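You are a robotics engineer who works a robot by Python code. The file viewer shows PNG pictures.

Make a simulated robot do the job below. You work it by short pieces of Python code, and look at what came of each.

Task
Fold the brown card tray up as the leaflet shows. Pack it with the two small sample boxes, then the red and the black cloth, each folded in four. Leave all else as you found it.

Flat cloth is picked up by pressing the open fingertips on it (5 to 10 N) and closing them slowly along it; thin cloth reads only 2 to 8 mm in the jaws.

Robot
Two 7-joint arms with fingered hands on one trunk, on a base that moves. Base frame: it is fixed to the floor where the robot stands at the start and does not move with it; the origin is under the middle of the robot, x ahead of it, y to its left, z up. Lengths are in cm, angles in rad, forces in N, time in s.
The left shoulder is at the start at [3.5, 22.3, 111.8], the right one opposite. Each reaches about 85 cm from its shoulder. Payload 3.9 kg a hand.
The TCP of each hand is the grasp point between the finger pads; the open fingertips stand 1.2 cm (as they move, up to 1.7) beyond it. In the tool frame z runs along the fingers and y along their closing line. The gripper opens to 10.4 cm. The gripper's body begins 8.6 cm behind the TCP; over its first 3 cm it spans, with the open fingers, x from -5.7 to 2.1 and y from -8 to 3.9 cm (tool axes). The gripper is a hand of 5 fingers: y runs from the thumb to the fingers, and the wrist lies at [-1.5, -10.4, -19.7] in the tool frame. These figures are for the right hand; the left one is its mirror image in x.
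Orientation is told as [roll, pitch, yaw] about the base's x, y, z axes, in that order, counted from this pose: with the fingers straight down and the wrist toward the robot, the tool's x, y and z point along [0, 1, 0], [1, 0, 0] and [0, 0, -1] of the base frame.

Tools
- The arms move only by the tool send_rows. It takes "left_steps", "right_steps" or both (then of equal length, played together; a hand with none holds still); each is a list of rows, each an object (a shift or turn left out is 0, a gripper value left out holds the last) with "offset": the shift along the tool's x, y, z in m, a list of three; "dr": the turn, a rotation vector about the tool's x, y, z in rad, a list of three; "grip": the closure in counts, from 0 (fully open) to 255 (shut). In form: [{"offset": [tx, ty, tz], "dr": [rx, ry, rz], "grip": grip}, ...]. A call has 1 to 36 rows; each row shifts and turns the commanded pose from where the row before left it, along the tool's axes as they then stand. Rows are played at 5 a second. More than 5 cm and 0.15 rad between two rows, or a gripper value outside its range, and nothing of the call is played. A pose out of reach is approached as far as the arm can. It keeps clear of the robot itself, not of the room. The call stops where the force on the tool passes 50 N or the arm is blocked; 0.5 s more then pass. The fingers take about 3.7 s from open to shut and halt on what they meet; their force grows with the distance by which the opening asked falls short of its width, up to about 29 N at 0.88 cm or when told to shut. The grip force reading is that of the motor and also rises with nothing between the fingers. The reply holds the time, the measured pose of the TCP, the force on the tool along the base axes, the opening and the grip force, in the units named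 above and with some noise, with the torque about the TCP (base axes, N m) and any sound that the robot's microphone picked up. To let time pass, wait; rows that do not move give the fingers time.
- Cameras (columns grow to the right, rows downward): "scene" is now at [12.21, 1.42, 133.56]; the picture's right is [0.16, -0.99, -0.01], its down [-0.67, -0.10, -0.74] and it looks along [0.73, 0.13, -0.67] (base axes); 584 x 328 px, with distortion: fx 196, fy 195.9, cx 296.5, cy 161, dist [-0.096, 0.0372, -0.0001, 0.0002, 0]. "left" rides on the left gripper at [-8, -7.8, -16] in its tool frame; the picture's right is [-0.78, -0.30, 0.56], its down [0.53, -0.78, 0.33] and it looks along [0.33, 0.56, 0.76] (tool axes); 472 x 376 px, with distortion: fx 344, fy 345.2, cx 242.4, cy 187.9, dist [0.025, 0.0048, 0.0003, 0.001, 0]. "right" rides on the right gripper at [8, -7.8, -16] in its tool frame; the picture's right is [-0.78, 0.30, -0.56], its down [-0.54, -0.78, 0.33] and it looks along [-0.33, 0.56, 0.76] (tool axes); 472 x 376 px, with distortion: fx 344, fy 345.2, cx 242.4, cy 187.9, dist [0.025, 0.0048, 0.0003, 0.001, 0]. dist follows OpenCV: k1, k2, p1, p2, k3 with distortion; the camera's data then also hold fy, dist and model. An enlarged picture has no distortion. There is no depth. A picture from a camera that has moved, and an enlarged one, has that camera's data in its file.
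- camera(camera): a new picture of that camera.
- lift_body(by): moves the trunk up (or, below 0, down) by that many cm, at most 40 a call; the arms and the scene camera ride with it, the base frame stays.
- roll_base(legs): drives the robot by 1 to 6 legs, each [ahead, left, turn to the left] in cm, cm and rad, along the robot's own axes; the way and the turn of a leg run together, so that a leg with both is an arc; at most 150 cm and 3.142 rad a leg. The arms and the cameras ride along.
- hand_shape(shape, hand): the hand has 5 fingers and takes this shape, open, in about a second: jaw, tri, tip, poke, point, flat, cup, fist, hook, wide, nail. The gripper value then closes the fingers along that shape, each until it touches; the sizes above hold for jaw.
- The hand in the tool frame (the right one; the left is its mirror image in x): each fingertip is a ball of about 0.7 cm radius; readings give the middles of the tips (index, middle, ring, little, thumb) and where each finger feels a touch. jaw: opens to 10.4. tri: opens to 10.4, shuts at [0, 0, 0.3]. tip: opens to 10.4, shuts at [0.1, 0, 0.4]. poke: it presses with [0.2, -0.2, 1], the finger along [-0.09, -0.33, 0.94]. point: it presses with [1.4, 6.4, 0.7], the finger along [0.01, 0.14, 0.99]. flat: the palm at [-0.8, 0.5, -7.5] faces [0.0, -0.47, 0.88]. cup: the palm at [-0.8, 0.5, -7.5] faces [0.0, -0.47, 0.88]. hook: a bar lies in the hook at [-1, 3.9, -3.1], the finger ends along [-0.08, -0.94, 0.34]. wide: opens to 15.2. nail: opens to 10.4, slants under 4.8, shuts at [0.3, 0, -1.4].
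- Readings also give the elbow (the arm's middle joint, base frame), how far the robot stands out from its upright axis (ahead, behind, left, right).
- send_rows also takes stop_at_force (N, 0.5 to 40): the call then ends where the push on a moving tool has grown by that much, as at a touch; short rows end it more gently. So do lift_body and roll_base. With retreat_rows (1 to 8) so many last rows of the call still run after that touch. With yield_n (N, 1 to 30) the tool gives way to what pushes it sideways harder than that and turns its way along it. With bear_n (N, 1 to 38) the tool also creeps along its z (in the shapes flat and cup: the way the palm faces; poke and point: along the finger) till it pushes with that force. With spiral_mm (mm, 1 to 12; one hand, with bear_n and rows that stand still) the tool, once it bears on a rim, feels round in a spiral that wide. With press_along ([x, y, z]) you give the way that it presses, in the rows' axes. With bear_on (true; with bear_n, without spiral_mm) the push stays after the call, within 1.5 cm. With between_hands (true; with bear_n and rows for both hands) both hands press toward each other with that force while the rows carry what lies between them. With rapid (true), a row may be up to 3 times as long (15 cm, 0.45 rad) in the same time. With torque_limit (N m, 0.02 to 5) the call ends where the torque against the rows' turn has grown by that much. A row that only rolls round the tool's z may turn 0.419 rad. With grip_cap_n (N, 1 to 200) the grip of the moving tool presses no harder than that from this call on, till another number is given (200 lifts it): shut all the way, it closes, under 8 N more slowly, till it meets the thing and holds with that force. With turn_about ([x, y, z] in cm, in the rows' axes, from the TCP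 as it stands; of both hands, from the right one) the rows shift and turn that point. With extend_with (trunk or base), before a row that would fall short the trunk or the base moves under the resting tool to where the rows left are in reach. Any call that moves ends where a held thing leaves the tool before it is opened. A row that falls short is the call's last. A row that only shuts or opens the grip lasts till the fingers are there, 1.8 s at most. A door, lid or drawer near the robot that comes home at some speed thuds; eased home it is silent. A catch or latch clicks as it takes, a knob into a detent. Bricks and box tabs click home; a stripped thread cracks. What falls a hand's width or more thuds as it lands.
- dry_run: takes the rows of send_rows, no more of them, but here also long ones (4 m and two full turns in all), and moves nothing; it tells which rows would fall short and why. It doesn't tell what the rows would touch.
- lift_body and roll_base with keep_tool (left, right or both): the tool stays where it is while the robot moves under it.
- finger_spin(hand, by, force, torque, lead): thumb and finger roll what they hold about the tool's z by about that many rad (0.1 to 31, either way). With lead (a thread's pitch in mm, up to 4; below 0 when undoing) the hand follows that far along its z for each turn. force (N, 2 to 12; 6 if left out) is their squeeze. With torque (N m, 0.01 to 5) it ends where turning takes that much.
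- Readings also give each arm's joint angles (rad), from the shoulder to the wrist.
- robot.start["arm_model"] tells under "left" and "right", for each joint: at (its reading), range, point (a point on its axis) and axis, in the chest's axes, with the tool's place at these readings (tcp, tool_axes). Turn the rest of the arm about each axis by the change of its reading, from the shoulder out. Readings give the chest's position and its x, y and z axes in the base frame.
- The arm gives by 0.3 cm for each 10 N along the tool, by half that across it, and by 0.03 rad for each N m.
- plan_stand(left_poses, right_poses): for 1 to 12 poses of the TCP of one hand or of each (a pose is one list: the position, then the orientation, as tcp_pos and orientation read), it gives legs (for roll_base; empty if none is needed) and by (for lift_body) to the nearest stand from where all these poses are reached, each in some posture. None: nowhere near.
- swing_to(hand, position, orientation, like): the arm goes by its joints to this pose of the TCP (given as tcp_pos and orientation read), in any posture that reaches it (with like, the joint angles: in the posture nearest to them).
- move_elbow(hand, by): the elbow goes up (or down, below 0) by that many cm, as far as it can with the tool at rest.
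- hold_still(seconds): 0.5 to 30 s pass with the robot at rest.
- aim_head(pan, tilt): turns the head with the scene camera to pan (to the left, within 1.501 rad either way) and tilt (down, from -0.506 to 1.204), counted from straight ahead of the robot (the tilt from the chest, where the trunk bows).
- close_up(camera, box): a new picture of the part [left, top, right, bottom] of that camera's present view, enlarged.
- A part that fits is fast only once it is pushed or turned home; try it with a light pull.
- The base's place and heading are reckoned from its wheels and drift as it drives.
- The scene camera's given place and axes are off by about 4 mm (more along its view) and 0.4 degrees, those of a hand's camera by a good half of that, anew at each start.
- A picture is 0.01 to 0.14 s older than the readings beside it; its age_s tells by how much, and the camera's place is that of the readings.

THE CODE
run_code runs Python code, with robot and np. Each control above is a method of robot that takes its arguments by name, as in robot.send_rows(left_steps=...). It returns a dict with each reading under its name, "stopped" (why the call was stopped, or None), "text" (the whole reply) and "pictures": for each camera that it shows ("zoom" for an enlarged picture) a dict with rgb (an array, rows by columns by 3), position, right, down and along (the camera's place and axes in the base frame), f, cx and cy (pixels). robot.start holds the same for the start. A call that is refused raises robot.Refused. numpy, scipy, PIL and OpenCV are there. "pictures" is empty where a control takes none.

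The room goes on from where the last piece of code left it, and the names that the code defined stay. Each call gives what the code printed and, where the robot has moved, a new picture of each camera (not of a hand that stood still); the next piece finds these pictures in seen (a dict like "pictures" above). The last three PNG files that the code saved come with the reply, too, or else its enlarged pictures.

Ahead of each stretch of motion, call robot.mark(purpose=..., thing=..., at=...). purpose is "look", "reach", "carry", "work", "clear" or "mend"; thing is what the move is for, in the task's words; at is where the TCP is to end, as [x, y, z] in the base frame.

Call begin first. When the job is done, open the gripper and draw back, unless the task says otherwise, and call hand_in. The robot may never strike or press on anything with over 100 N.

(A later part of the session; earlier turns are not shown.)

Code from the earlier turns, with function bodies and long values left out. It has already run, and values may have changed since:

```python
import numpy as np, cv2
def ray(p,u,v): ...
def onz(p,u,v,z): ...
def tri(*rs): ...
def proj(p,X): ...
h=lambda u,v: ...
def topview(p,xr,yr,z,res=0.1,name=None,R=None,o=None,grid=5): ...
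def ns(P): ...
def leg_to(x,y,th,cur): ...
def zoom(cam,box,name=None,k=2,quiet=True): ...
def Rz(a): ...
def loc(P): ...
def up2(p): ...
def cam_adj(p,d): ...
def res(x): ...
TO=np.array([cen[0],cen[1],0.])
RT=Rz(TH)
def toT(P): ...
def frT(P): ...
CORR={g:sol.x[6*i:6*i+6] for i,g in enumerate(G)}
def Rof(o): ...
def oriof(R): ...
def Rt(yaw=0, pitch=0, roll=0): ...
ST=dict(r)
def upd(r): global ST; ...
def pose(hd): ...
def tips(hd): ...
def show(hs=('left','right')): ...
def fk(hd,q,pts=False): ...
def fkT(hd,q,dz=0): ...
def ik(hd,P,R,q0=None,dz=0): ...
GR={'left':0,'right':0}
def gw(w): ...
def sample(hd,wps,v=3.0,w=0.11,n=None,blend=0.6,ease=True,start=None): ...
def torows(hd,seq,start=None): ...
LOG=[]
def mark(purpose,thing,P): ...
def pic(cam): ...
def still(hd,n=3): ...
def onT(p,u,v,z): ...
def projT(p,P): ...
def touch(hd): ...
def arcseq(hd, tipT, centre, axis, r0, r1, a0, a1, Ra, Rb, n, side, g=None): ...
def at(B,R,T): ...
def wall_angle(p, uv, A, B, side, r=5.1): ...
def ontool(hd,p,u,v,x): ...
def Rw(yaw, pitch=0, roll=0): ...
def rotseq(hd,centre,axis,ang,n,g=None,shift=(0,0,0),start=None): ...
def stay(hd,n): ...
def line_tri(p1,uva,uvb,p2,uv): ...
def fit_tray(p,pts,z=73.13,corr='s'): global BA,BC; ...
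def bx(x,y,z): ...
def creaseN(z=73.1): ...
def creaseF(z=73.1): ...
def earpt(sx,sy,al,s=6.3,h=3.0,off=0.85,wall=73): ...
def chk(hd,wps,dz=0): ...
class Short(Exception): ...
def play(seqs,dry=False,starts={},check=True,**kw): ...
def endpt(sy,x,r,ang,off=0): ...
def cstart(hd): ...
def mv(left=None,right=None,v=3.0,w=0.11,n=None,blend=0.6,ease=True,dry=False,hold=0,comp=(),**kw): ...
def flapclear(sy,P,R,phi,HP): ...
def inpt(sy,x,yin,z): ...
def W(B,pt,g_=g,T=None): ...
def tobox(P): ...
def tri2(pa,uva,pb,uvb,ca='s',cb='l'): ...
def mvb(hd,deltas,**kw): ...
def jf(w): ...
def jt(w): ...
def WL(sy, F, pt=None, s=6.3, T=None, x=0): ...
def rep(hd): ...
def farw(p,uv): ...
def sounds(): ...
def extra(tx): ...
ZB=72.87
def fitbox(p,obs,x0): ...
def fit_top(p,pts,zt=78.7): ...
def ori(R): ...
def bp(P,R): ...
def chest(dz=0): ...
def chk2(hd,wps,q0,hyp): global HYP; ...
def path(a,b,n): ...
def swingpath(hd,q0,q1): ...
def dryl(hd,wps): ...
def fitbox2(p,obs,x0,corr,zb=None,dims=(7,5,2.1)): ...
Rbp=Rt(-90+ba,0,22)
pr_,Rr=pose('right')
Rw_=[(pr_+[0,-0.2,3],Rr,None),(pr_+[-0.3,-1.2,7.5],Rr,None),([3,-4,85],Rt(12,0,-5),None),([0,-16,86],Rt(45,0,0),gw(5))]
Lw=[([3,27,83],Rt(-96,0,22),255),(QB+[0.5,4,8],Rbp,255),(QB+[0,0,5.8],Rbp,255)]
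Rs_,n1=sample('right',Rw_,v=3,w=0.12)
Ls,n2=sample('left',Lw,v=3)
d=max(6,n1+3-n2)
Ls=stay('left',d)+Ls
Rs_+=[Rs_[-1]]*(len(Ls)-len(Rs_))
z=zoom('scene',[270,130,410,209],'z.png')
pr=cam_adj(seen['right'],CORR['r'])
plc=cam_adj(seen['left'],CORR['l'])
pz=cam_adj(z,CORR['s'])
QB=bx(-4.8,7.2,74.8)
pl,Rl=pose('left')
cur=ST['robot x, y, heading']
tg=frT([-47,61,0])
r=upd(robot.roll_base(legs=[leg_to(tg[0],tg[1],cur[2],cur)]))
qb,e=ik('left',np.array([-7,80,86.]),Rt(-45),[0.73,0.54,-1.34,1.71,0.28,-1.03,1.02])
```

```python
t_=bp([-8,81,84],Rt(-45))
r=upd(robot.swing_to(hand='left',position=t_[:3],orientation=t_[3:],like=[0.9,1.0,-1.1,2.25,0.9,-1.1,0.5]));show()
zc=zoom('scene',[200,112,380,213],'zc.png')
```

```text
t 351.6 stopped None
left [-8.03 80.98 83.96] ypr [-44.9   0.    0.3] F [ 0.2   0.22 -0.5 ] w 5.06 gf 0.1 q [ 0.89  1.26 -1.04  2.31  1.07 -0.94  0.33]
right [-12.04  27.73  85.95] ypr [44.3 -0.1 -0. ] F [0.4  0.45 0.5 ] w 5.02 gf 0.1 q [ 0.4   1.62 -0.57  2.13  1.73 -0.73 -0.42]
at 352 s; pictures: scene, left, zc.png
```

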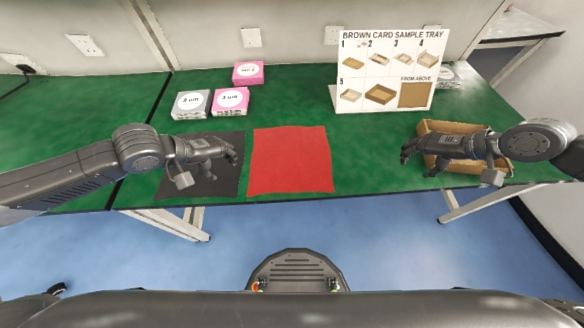

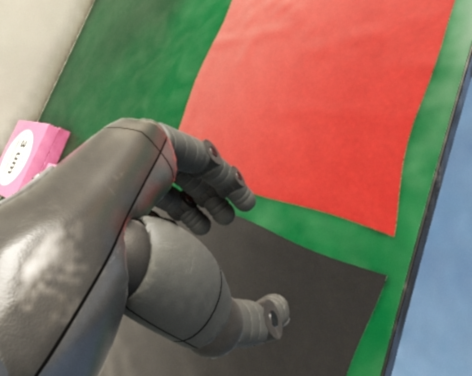

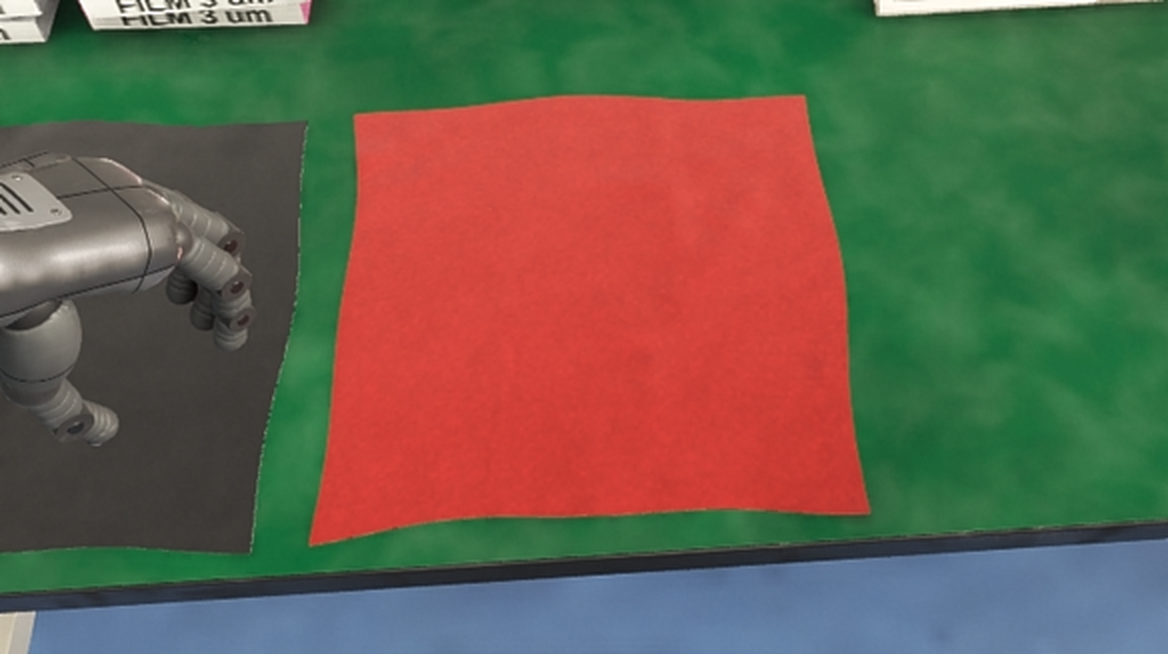

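```python
pc=cam_adj(zc,CORR['s'])
C={n:onT(pc,*uv,ZB+.15) for n,uv in dict(NL=(309,546),NR=(871,513),FR=(806,96),FL=(354,114),kNR=(250,553),kFR=(308,121),e1=(10,591),e2=(1160,520),leaf=(878,15)).items()}
for n in C: print(n,C[n].round(2))
plc=cam_adj(seen['left'],CORR['l']);print('left cam',onT(plc,396,237,73.15).round(2),onT(plc,387,276,73.15).round(2))
pr=cam_adj(pic('right'),CORR['r']);print('right cam',onT(pr,77,65,73.15).round(2),onT(pr,287,79,73.15).round(2))
print(tri(ray(pc,309,546),ray(plc,396,237)),toT(tri(ray(pc,309,546),ray(plc,396,237))[0]))
def tv(p,xr,yr,z=None,name='tv.png',res=0.04,corr='s'):
    return topview(cam_adj(p,CORR[corr]),xr,yr,z or ZB+.2,res,name,RT,TO)
tv(zc,(-17,20),(42,84));
```

```text
NL [-12.22  76.52  73.02]
NR [-12.26  48.15  73.02]
FR [15.97 47.51 73.02]
FL [16.34 75.86 73.02]
kNR [-12.41  79.43  73.02]
kFR [15.95 78.68 73.02]
e1 [-13.64  91.01  73.02]
e2 [-13.58  33.65  73.02]
leaf [22.74 41.78 73.02]
left cam [-12.47  76.52  73.15] [-12.6   79.41  73.15]
right cam [-12.37  48.35  73.15] [15.93 47.42 73.15]
(array([ 63.47, -27.42,  73.22]), [0.09319728829581371, 0.09319728829580416]) [-12.4   76.49  73.22]
at 352 s; pictures: tv.png
```

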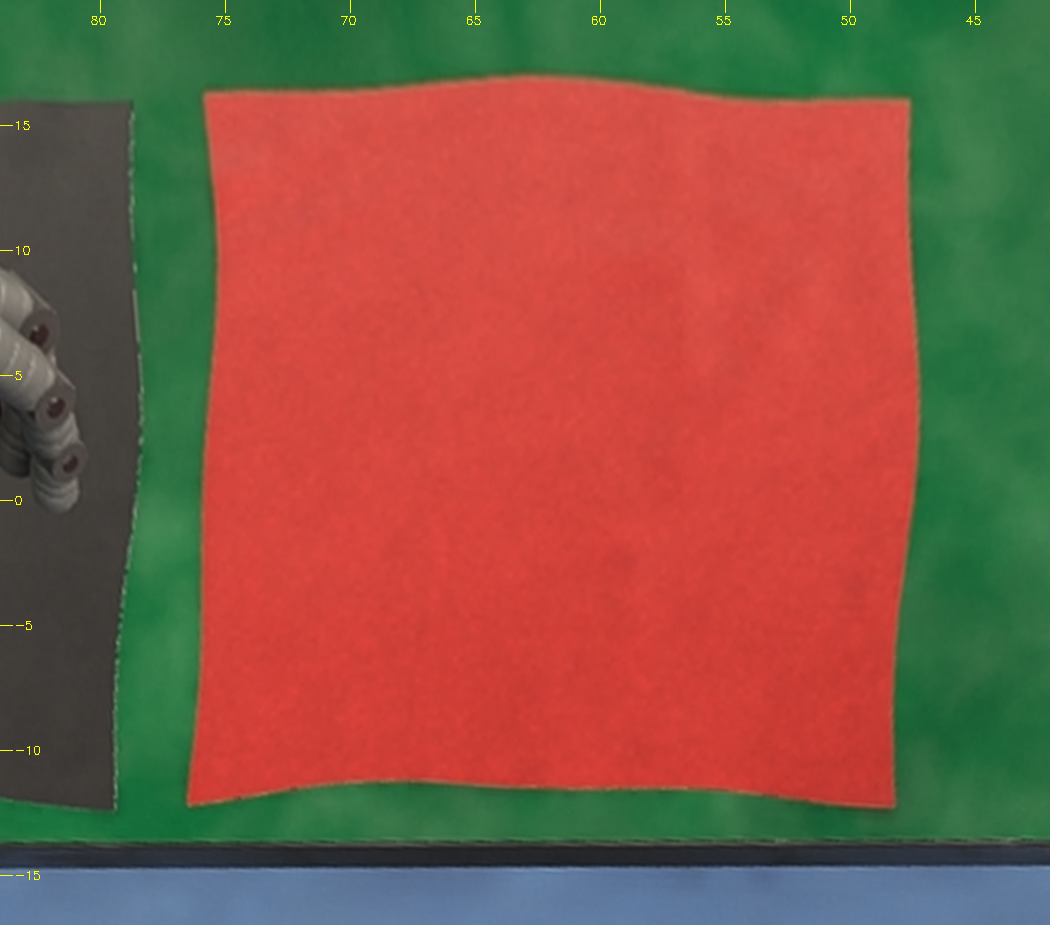

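```python
RL=Rt(-4);RR=Rt(4)
PL=np.array([2.1,73.6,74.7]);PR=np.array([1.9,49.5,74.7])
Lw=[(PL+[-2.5,2,5],Rt(-15),gw(5)),(PL+[0,0,1.8],RL,None),(PL,RL,None)]
Rw_=[(PR+[-2.5,-4,6],Rt(15),gw(5)),(PR+[0,0,1.8],RR,None),(PR,RR,None)]
mark('reach','red cloth',PR)
mv(left=Lw,right=Rw_,v=3,blend=0.6);show()
r=upd(robot.send_rows(left_steps=still('left',6),right_steps=still('right',6),bear_n=7));LOG.append(r['text']);show();print(touch('left'),touch('right'))
```

```text
t 355.1 stopped None
left [ 2.15 73.6  74.7 ] ypr [-4.1  0.5 -0.4] F [ 0.   0.  -0.4] w 5.06 gf 0.1 q [ 0.81  0.67 -1.09  1.93  0.38 -1.36  1.09]
right [ 1.93 49.4  74.63] ypr [4.1 0.2 0. ] F [0.2  0.22 0.4 ] w 5.02 gf 0.0 q [ 0.67  0.48 -0.87  1.86  0.31 -1.38  0.79]
t 356.9 stopped None
left [ 2.18 73.57 74.24] ypr [-4.1 -0.3 -0.4] F [0.71 0.04 7.6 ] w 5.06 gf 0.0 q [ 0.8   0.67 -1.1   1.92  0.36 -1.34  1.09]
right [ 1.93 49.42 74.26] ypr [ 4.1 -0.1  0.1] F [0.81 0.75 6.7 ] w 4.99 gf 0.1 q [ 0.66  0.48 -0.87  1.85  0.3  -1.37  0.79]
[] []
at 357 s; pictures: scene, right, left
```

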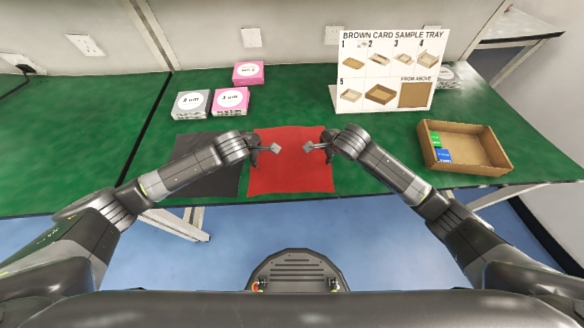

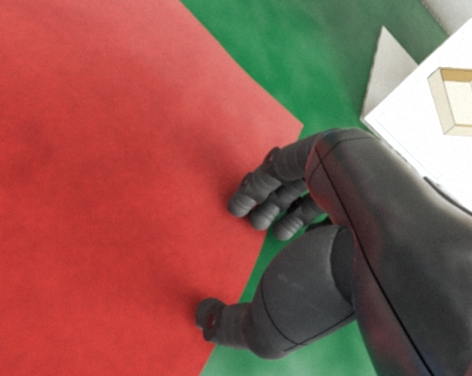

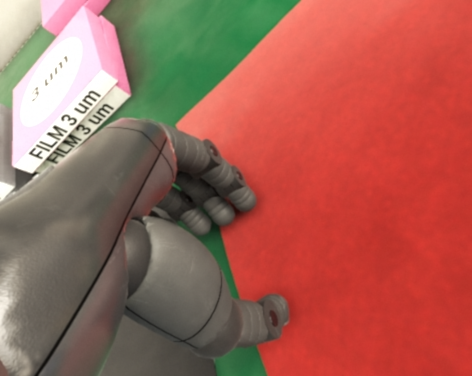

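```python
def closerows(hd,n=14,g1=255):
    return [dict(offset=[0,0,0],dr=[0,0,0],grip=int(round(g))) for g in np.linspace(GR[hd],g1,n+1)[1:]]+[dict(offset=[0,0,0],dr=[0,0,0],grip=g1)]*2
mark('work','red cloth',PR)
r=upd(robot.send_rows(left_steps=closerows('left'),right_steps=closerows('right'),bear_n=7,grip_cap_n=200));LOG.append(r['text']);GR['left']=GR['right']=255
show();print(ST['left_fingertips'],ST['right_fingertips'])
zc=zoom('scene',[220,112,360,200],'zc.png');zoom('right',[130,130,380,330],'zr.png');zoom('left',[100,130,350,330],'zl.png')
```

```text
t 359.9 stopped stopped in row 5 (left hand): the held thing left the tool; the commanded pose is now the measured one
left [ 2.21 73.5  74.25] ypr [-4.2 -0.1 -0.5] F [-0.97 -0.34  3.3 ] w 3.26 gf 0.0 q [ 0.8   0.67 -1.09  1.93  0.36 -1.34  1.09]
right [ 2.01 49.42 74.1 ] ypr [ 4.2 -0.1  0.1] F [0.61 0.53 2.2 ] w 2.13 gf 10.0 q [ 0.66  0.48 -0.87  1.85  0.3  -1.36  0.79]
  > stopped in row 5 (left hand): the held thing left the tool; the commanded pose is now the measured one
[[-0.65, 2.37, 0.36], [1.17, 2.15, 0.42], [2.81, 2.35, 0.04], [4.19, 2.56, -1.35], [0.0, -2.34, 0.37]] [[0.61, 1.31, 0.22], [-1.06, 1.84, 0.25], [-2.73, 1.67, -0.06], [-4.17, 1.84, -1.27], [0.09, -0.61, -0.14]]
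at 361 s; pictures: scene, right, left, zc.png, zr.png, zl.png
```

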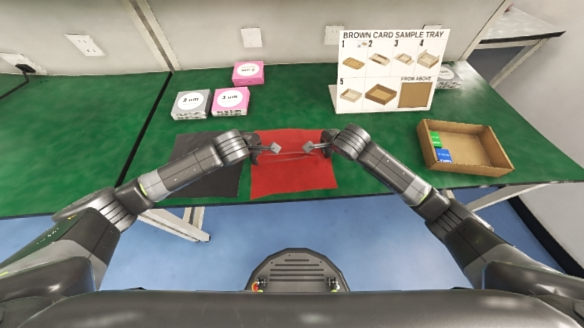

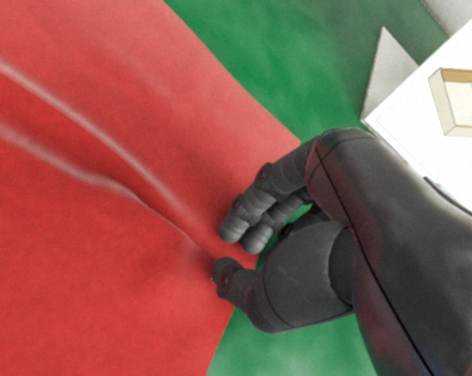

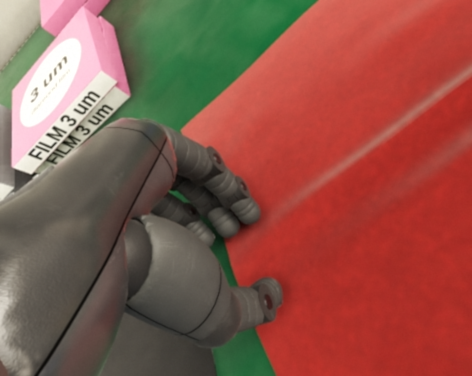

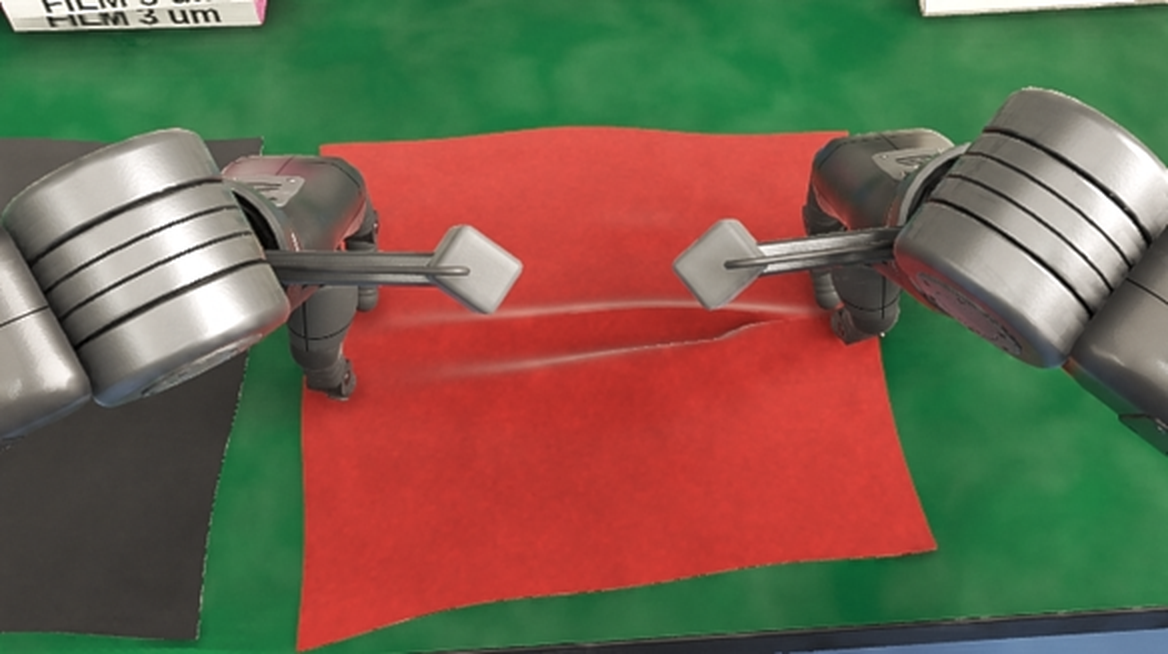

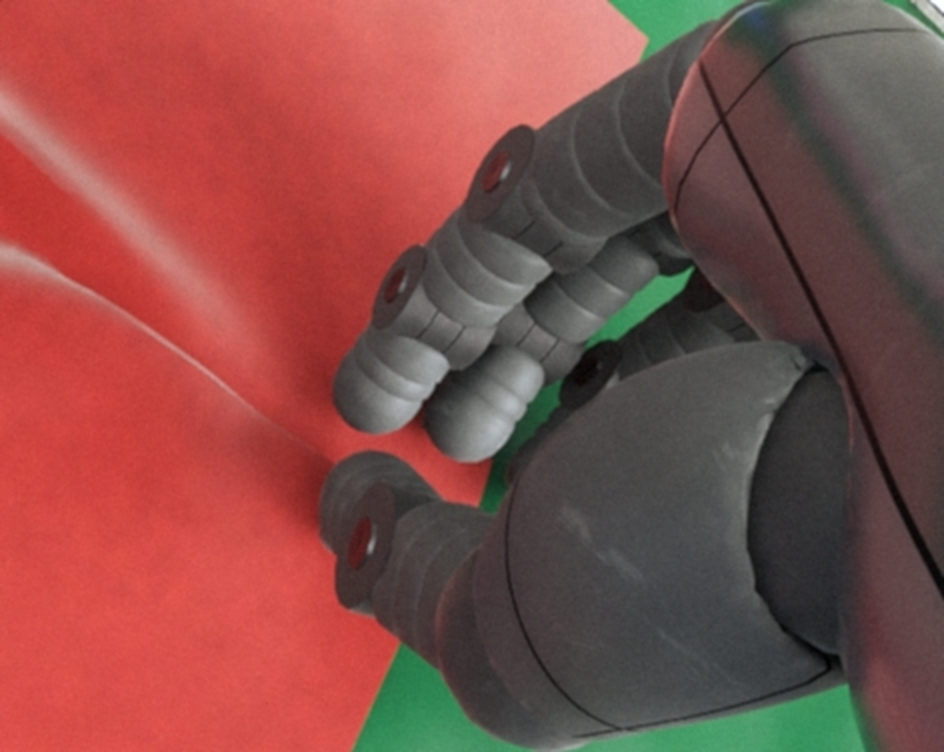

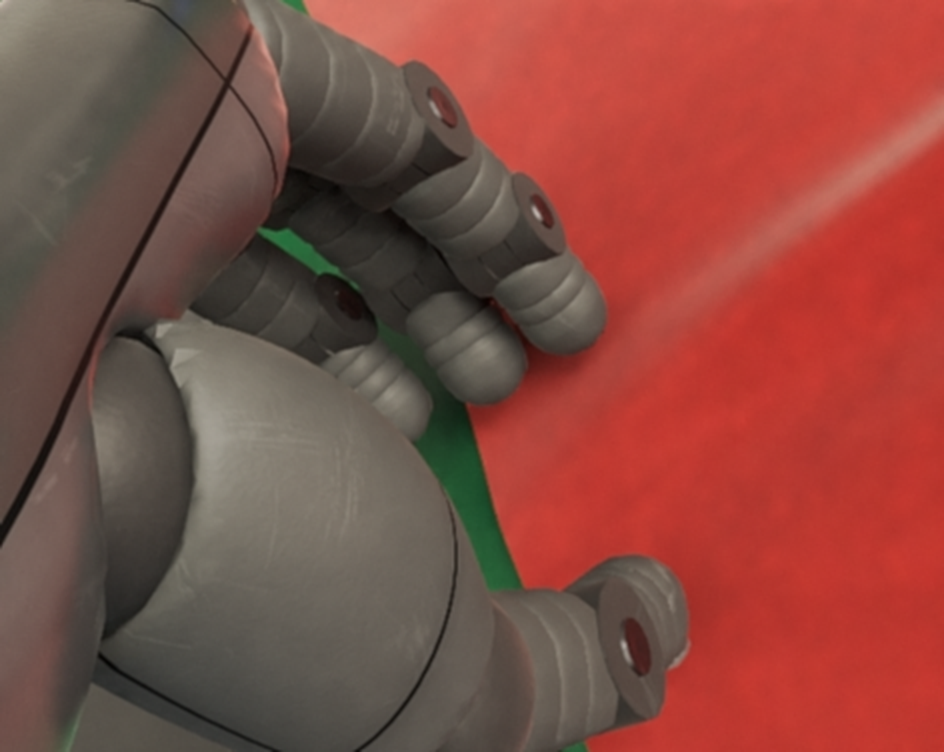

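```python
print(LOG[-1])
tv(zc,(-17,20),(42,84));
plc=pic('left');tv(plc,(-6,10),(66,80),z=73.2,name='tl.png',res=0.02,corr='l');
pr=pic('right');tv(pr,(-6,10),(43,57),z=73.2,name='tr.png',res=0.02,corr='r');
```

```text
time: 359.9
left_tcp_pos: [76.35, -19.91, 74.25]
left_orientation: [-0.009, -0.002, 0.656]
left_force: [-0.5, -0.9, 3.3]
left_mean force: [0.36, 0.41, 6.53]
left_moment: [0.07, -0.08, -0.01]
left_width: 3.26
left_gripper_force: 0.0
left_shape: jaw
left_fingertips: [[-0.65, 2.37, 0.36], [1.17, 2.15, 0.42], [2.81, 2.35, 0.04], [4.19, 2.56, -1.35], [0.0, -2.34, 0.37]]
left_joint angles: [0.798, 0.672, -1.094, 1.927, 0.365, -1.339, 1.093]
left_elbow: [38.4, -14.9, 92.3]
right_tcp_pos: [92.26, -37.98, 74.1]
right_orientation: [0.002, -0.002, 0.803]
right_force: [0.1, 0.8, 2.2]
right_mean force: [0.26, 1.41, 6.65]
right_moment: [-0.1, 0.02, -0.02]
right_width: 2.13
right_gripper_force: 10.0
right_shape: jaw
right_fingertips: [[0.61, 1.31, 0.22], [-1.06, 1.84, 0.25], [-2.73, 1.67, -0.06], [-4.17, 1.84, -1.27], [0.09, -0.61, -0.14]]
right_joint angles: [0.658, 0.482, -0.873, 1.847, 0.3, -1.363, 0.791]
right_elbow: [85.6, -76.3, 87.7]
left joints allow a turn about the tool's z of: [3.84, -1.92]
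right joints allow a turn about the tool's z of: [1.396, -3.665]
trunk travel left (down, up): [-23.8, 15.3]
robot x, y, heading: [46.89, -60.57, 0.666]
stands out: [56.0, 40.0, 49.0, 44.0]
chest position: [46.69, -61.01, 112.26]
chest axes: [[0.7818, 0.6175, -0.0863], [-0.6198, 0.7847, -0.0002], [0.0676, 0.0536, 0.9963]]
head pan, tilt: [0.0, 0.92]
stopped in row 5 (left hand): the held thing left the tool; the commanded pose is now the measured one
at 361 s; pictures: tv.png, tl.png, tr.png
```

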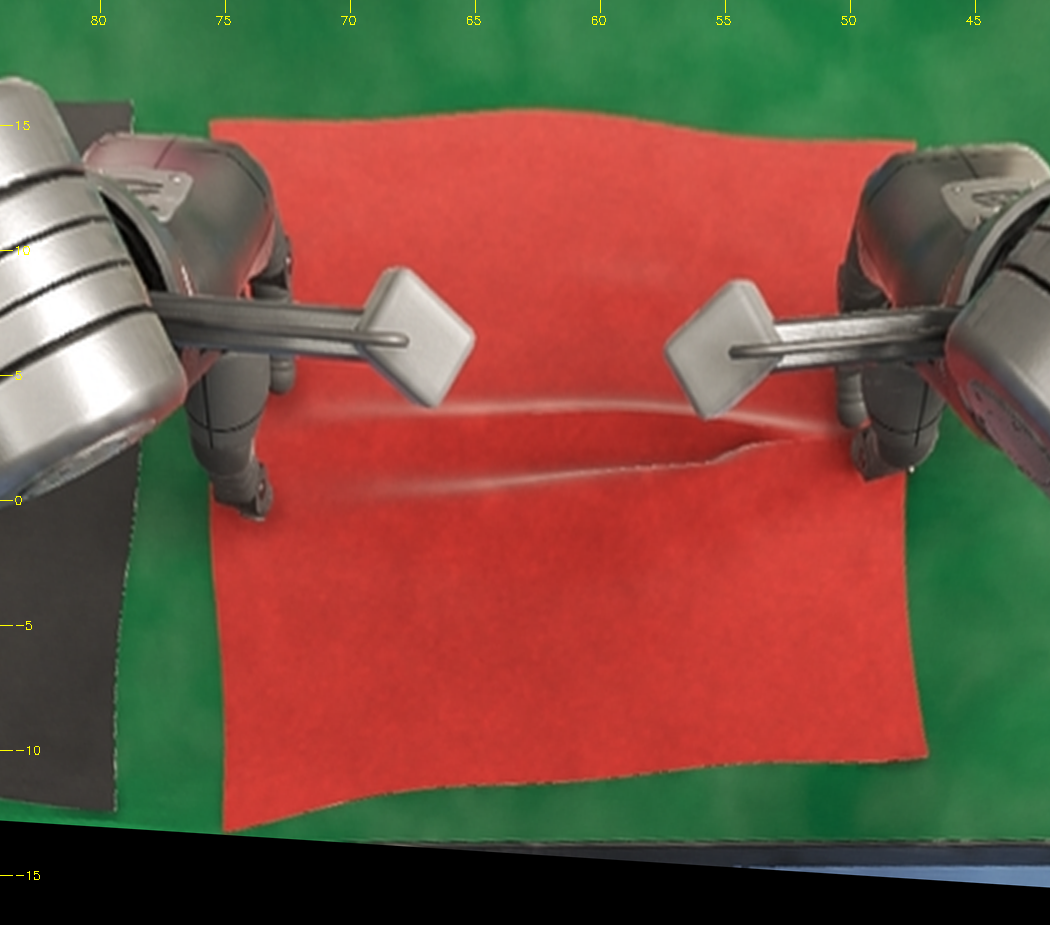

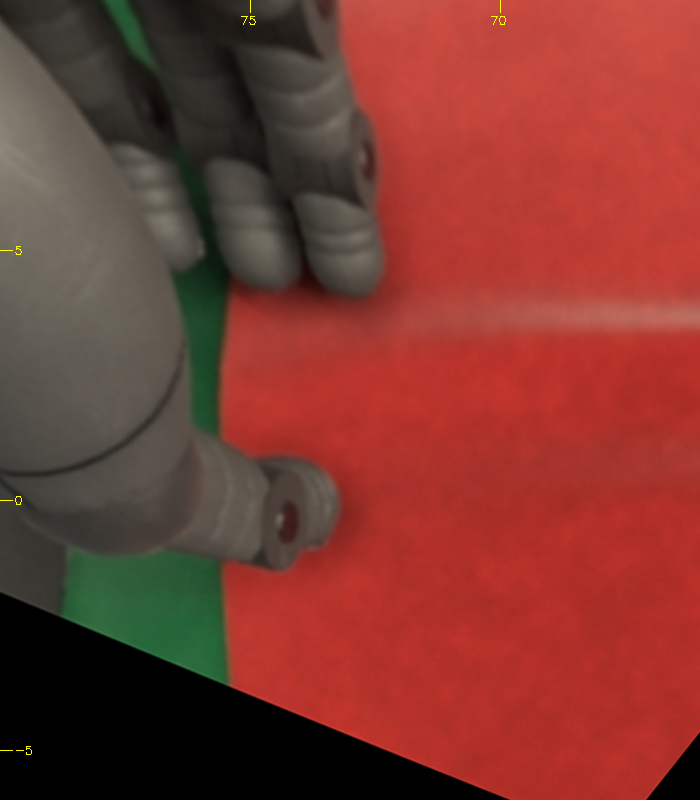

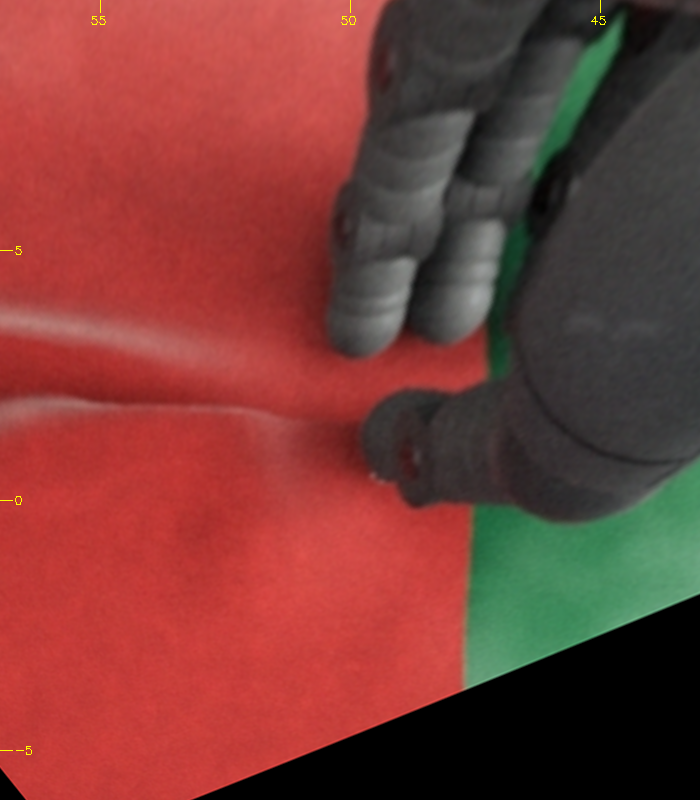

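```python
def rd(tx,key):
    for l in tx.split('\n'):
        if l.startswith(key+':'): return np.array(eval(l.split(':',1)[1]))
for tx in LOG[-3:]:
    for hd in['left','right']:
        print(hd,'F',(rd(tx,hd+'_force')@RT).round(2),'M',(rd(tx,hd+'_moment')@RT).round(3),rd(tx,hd+'_fingertips')[[0,1,4]].tolist())
```

```text
left F [ 0.   0.  -0.4] M [-0.02 -0.04 -0.01] [[-0.67, 3.29, 0.42], [1.11, 3.29, 0.43], [0.04, -3.29, 0.3]]
right F [0.2  0.22 0.4 ] M [-0.05  0.06 -0.03] [[0.69, 3.18, 0.4], [-1.09, 3.14, 0.4], [-0.08, -3.34, 0.36]]
left F [0.71 0.04 7.6 ] M [-0.05 -0.22 -0.06] [[-0.6, 3.13, 0.44], [1.09, 3.18, 0.34], [0.04, -3.29, 0.3]]
right F [0.81 0.75 6.7 ] M [-0.08  0.02 -0.04] [[0.69, 3.18, 0.4], [-1.09, 3.14, 0.4], [-0.08, -3.34, 0.36]]
left F [-0.97 -0.34  3.3 ] M [-0.   -0.11 -0.01] [[-0.65, 2.37, 0.36], [1.17, 2.15, 0.42], [0.0, -2.34, 0.37]]
right F [0.61 0.53 2.2 ] M [-0.06  0.08 -0.02] [[0.61, 1.31, 0.22], [-1.06, 1.84, 0.25], [0.09, -0.61, -0.14]]
at 361 s; pictures: none, as the robot has not moved
```

```python
GR['left']=gw(3.26)
pl,Rl=pose('left');RL=Rt(-4,-1.3,0);PL=np.array([1.0,73.4,74.6])
mark('mend','red cloth',PL)
mv(left=[(pl+[0,0,0.7],Rl,None),(PL+[0,0,0.4],RL,gw(5.0)),(PL,RL,None)],v=0.8,ease=False,blend=0.3)
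M0={}
M0['left']=(np.array(ST['left_force'])@RT,np.array(ST['left_moment'])@RT)
def press(hds,n=6,N=7,**kw):
    r=upd(robot.send_rows(**{hd+'_steps':still(hd,n) for hd in hds},bear_n=N,**kw));LOG.append(r['text'])
    for hd in hds:
        F=np.array(ST[hd+'_force'])@RT-M0[hd][0];M=np.array(ST[hd+'_moment'])@RT-M0[hd][1]
        c=np.array([-M[1],M[0],0])/F[2]*100;print(hd,'F',F.round(1),'centre of push (tool x,y)',(pose(hd)[1].T@c)[:2].round(1))
    return r
print(M0);press(['left']);show()
```

```text
{'left': (array([-0.22,  0.2 , -0.2 ]), array([-0.02, -0.05, -0.02]))}
left F [0.5 0.5 6.6] centre of push (tool x,y) [ 0.7 -3.9]
t 363.6 stopped None
left [ 1.   73.44 74.29] ypr [-4.2 -0.9 -0.1] F [0.32 0.65 6.4 ] w 4.97 gf 0.1 q [ 0.77  0.68 -1.1   1.97  0.32 -1.36  1.11]
right [ 2.02 49.43 74.23] ypr [ 4.2 -0.1  0.1] F [0.91 0.26 4.6 ] w 1.61 gf 1.1 q [ 0.66  0.48 -0.87  1.85  0.3  -1.36  0.79]
  > left_touch: [-, -, -, -, [-0.31, -3.65, 1.15]]
at 364 s; pictures: scene, left
```

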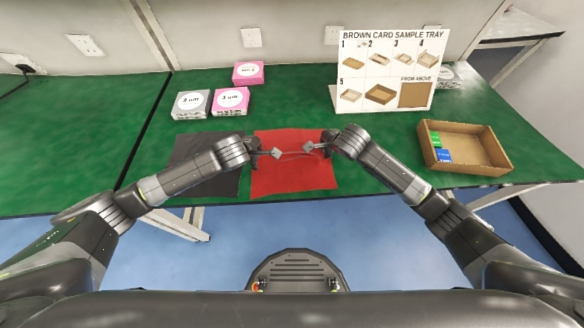

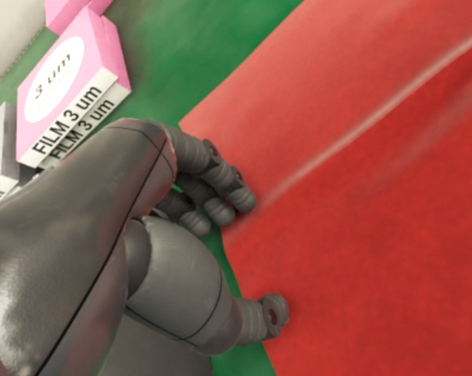

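```python
pl,Rl=pose('left')
rows=torows('left',[(pl,Rt(-4.2,-0.9+0.37*k,-0.1),GR['left']) for k in(1,2)])+still('left',2)
r=upd(robot.send_rows(left_steps=rows,bear_n=8));LOG.append(r['text'])
def cop(hd):
    F=np.array(ST[hd+'_force'])@RT-M0[hd][0];M=np.array(ST[hd+'_moment'])@RT-M0[hd][1]
    c=(pose(hd)[1].T@(np.array([-M[1],M[0],0])/F[2]*100))[:2];print(hd,'F',F.round(1),'centre of push',c.round(1));return c
c=cop('left');show()
if abs(c[1])<2.2:
    GR['right']=gw(1.6)
    mark('work','red cloth',pl)
    r=upd(robot.send_rows(left_steps=closerows('left'),right_steps=closerows('right'),bear_n=7,grip_cap_n=200));LOG.append(r['text']);GR['left']=GR['right']=255
    show();print(ST['left_fingertips'],ST['right_fingertips'])
    zc=zoom('scene',[220,112,360,200],'zc.png');zoom('right',[130,130,380,330],'zr.png');zoom('left',[100,130,350,330],'zl.png')
```

```text
left F [0.2 0.6 7.4] centre of push [ 0.4 -2.9]
t 364.9 stopped None
left [ 1.06 73.44 74.24] ypr [-3.8 -0.5 -0.2] F [-0.05  0.85  7.2 ] w 5.04 gf 0.0 q [ 0.78  0.68 -1.1   1.96  0.33 -1.37  1.12]
right [ 2.02 49.43 74.23] ypr [ 4.2 -0.1  0.1] F [0.76 0.4  4.1 ] w 1.61 gf 1.5 q [ 0.66  0.48 -0.87  1.85  0.3  -1.36  0.79]
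at 365 s; pictures: scene
```

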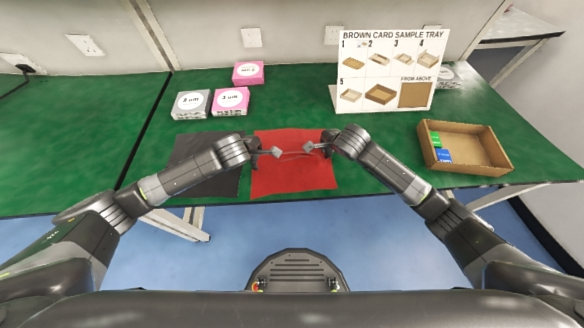

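```python
for it in range(2):
    rows=[dict(offset=[0,0,0],dr=(pose('left')[1].T@(Rz(np.radians(-4))@[0,np.radians(0.55),0])).tolist(),grip=GR['left'])]+still('left',2)
    r=upd(robot.send_rows(left_steps=rows,bear_n=8));LOG.append(r['text'])
    c=cop('left')
    if c[1]>-1.5: break
show()
if abs(c[1])<2.2:
    GR['right']=gw(1.6)
    mark('work','red cloth',pl)
    r=upd(robot.send_rows(left_steps=closerows('left'),right_steps=closerows('right'),bear_n=7,grip_cap_n=200));LOG.append(r['text']);GR['left']=GR['right']=255
    show();print(ST['left_fingertips'],ST['right_fingertips'])
    zc=zoom('scene',[220,112,360,200],'zc.png');zoom('right',[130,130,380,330],'zr.png');zoom('left',[100,130,350,330],'zl.png')
```

```text
left F [-0.2 -0.2  6.7] centre of push [0.4 0.5]
t 366.0 stopped None
left [ 1.1  73.44 74.26] ypr [-3.8 -0.1  0.3] F [-0.42 -0.02  6.5 ] w 5.04 gf 0.0 q [ 0.78  0.67 -1.1   1.96  0.34 -1.38  1.11]
right [ 2.01 49.42 74.23] ypr [ 4.2 -0.1  0.1] F [0.82 0.47 4.1 ] w 1.61 gf 0.8 q [ 0.66  0.48 -0.87  1.85  0.3  -1.36  0.79]
t 373.9 stopped None
left [ 1.08 73.45 74.14] ypr [-3.7 -0.2  0.1] F [-0.47  0.82  7.  ] w 0.13 gf 28.9 q [ 0.78  0.67 -1.09  1.96  0.33 -1.37  1.11]
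right [ 1.98 49.41 74.21] ypr [ 4.2 -0.2  0.1] F [0.33 0.37 6.2 ] w 0.0 gf 28.8 q [ 0.66  0.48 -0.87  1.85  0.3  -1.36  0.79]
[[-0.97, 0.65, 0.33], [1.11, 0.41, 0.18], [2.8, 0.42, 0.0], [4.38, 0.57, -1.26], [-0.18, 0.75, -0.28]] [[0.74, 0.35, 0.42], [-0.97, 0.09, 0.39], [-2.83, -0.12, -0.05], [-4.15, 0.06, -1.23], [-0.04, 0.08, 0.17]]
at 375 s; pictures: scene, right, left, zc.png, zr.png, zl.png
```

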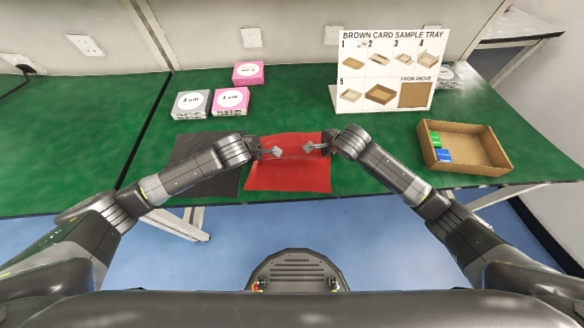

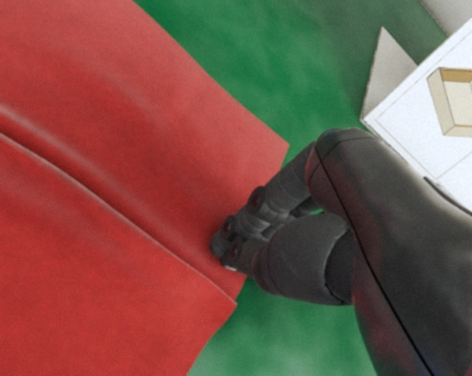

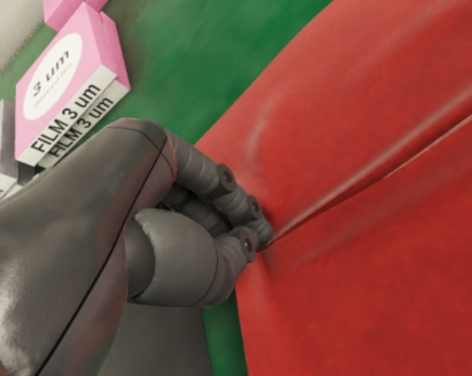

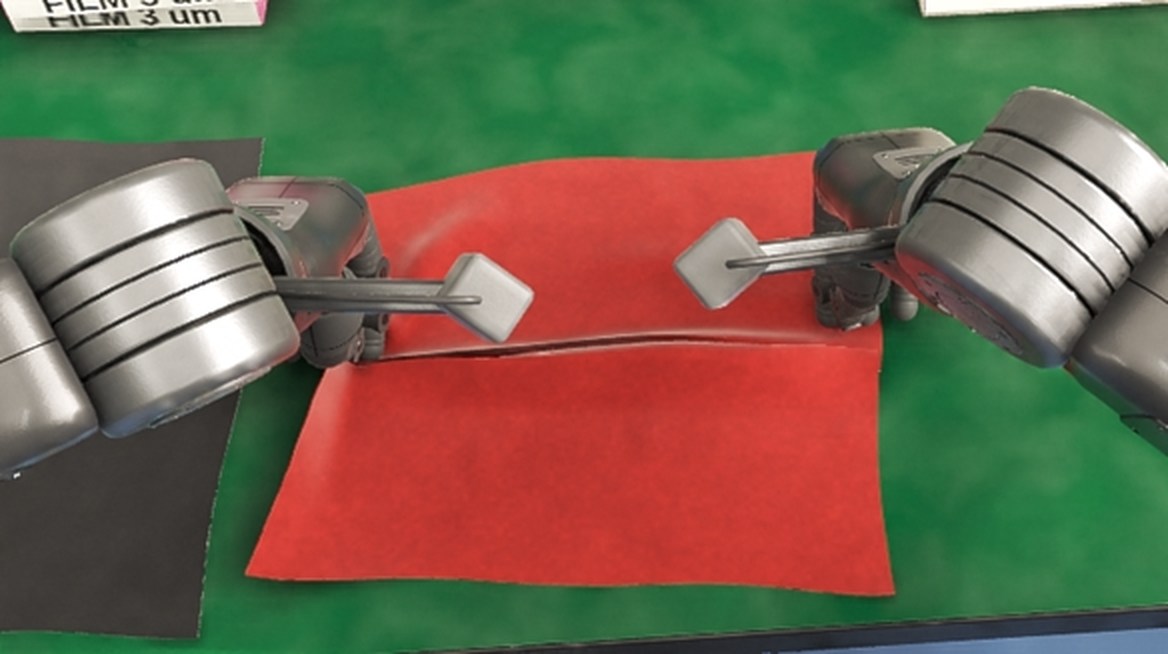

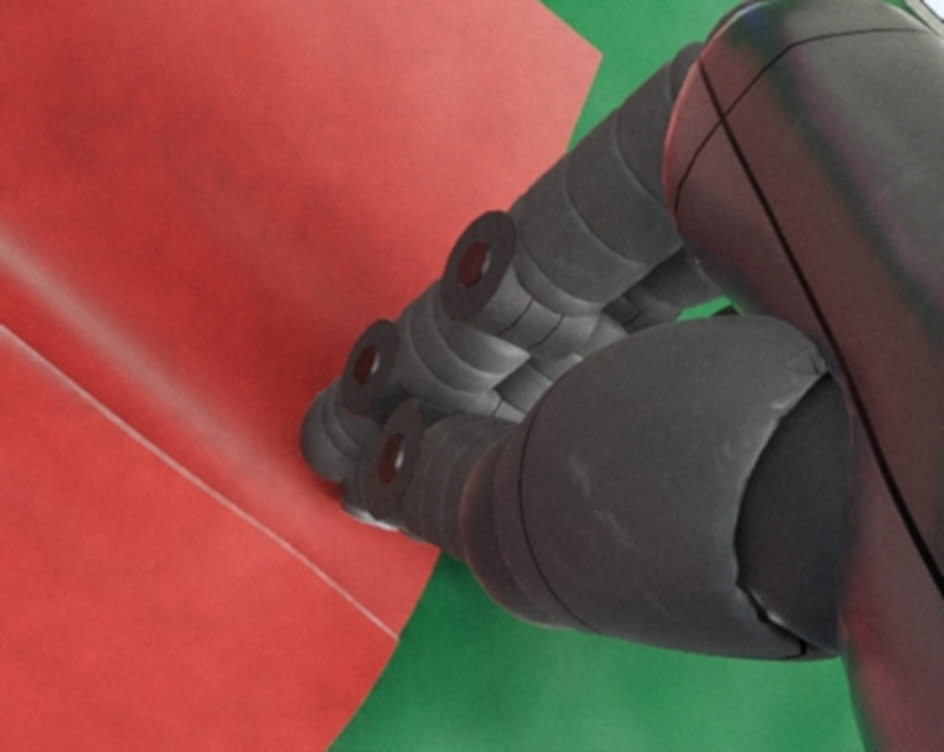

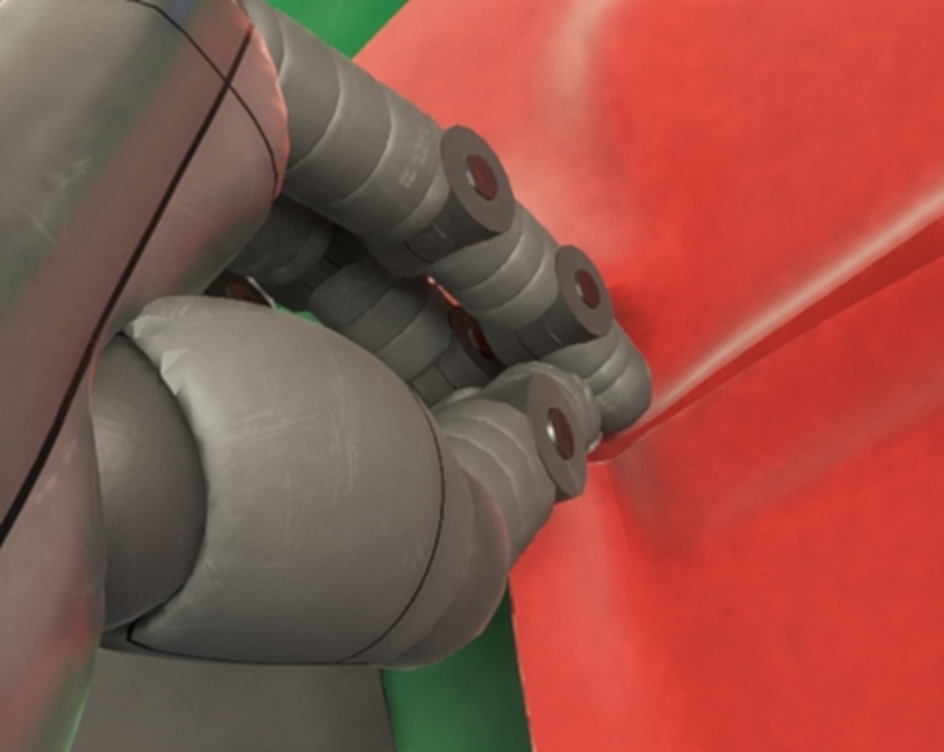

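```python
tv(zc,(-17,20),(42,84));
zoom('right',[190,250,290,330],'zr.png');zoom('left',[220,200,320,280],'zl.png')
print(LOG[-1])
```

```text
time: 373.9
left_tcp_pos: [75.54, -20.7, 74.14]
left_orientation: [0.002, -0.003, 0.665]
left_force: [-0.9, 0.3, 7.0]
left_mean force: [0.08, -0.05, 7.06]
left_moment: [-0.02, -0.16, -0.02]
left_width: 0.13
left_gripper_force: 28.9
left_shape: jaw
left_fingertips: [[-0.97, 0.65, 0.33], [1.11, 0.41, 0.18], [2.8, 0.42, 0.0], [4.38, 0.57, -1.26], [-0.18, 0.75, -0.28]]
left_joint angles: [0.775, 0.668, -1.093, 1.96, 0.333, -1.374, 1.108]
left_elbow: [38.1, -15.3, 91.9]
right_tcp_pos: [92.25, -38.01, 74.21]
right_orientation: [0.002, -0.004, 0.803]
right_force: [0.0, 0.5, 6.2]
right_mean force: [0.24, 0.9, 7.1]
right_moment: [-0.08, -0.01, -0.04]
right_width: 0.0
right_gripper_force: 28.8
right_shape: jaw
right_fingertips: [[0.74, 0.35, 0.42], [-0.97, 0.09, 0.39], [-2.83, -0.12, -0.05], [-4.15, 0.06, -1.23], [-0.04, 0.08, 0.17]]
right_joint angles: [0.656, 0.482, -0.869, 1.848, 0.298, -1.363, 0.789]
right_elbow: [85.6, -76.3, 87.7]
left joints allow a turn about the tool's z of: [3.84, -0.873]
right joints allow a turn about the tool's z of: [1.396, -3.665]
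trunk travel left (down, up): [-23.8, 15.3]
robot x, y, heading: [46.89, -60.57, 0.666]
stands out: [54.0, 40.0, 49.0, 44.0]
chest position: [46.61, -61.06, 112.27]
chest axes: [[0.7818, 0.6176, -0.0854], [-0.6199, 0.7847, -0.0002], [0.0669, 0.0531, 0.9963]]
head pan, tilt: [0.0, 0.92]
at 377 s; pictures: tv.png, zr.png, zl.png
```

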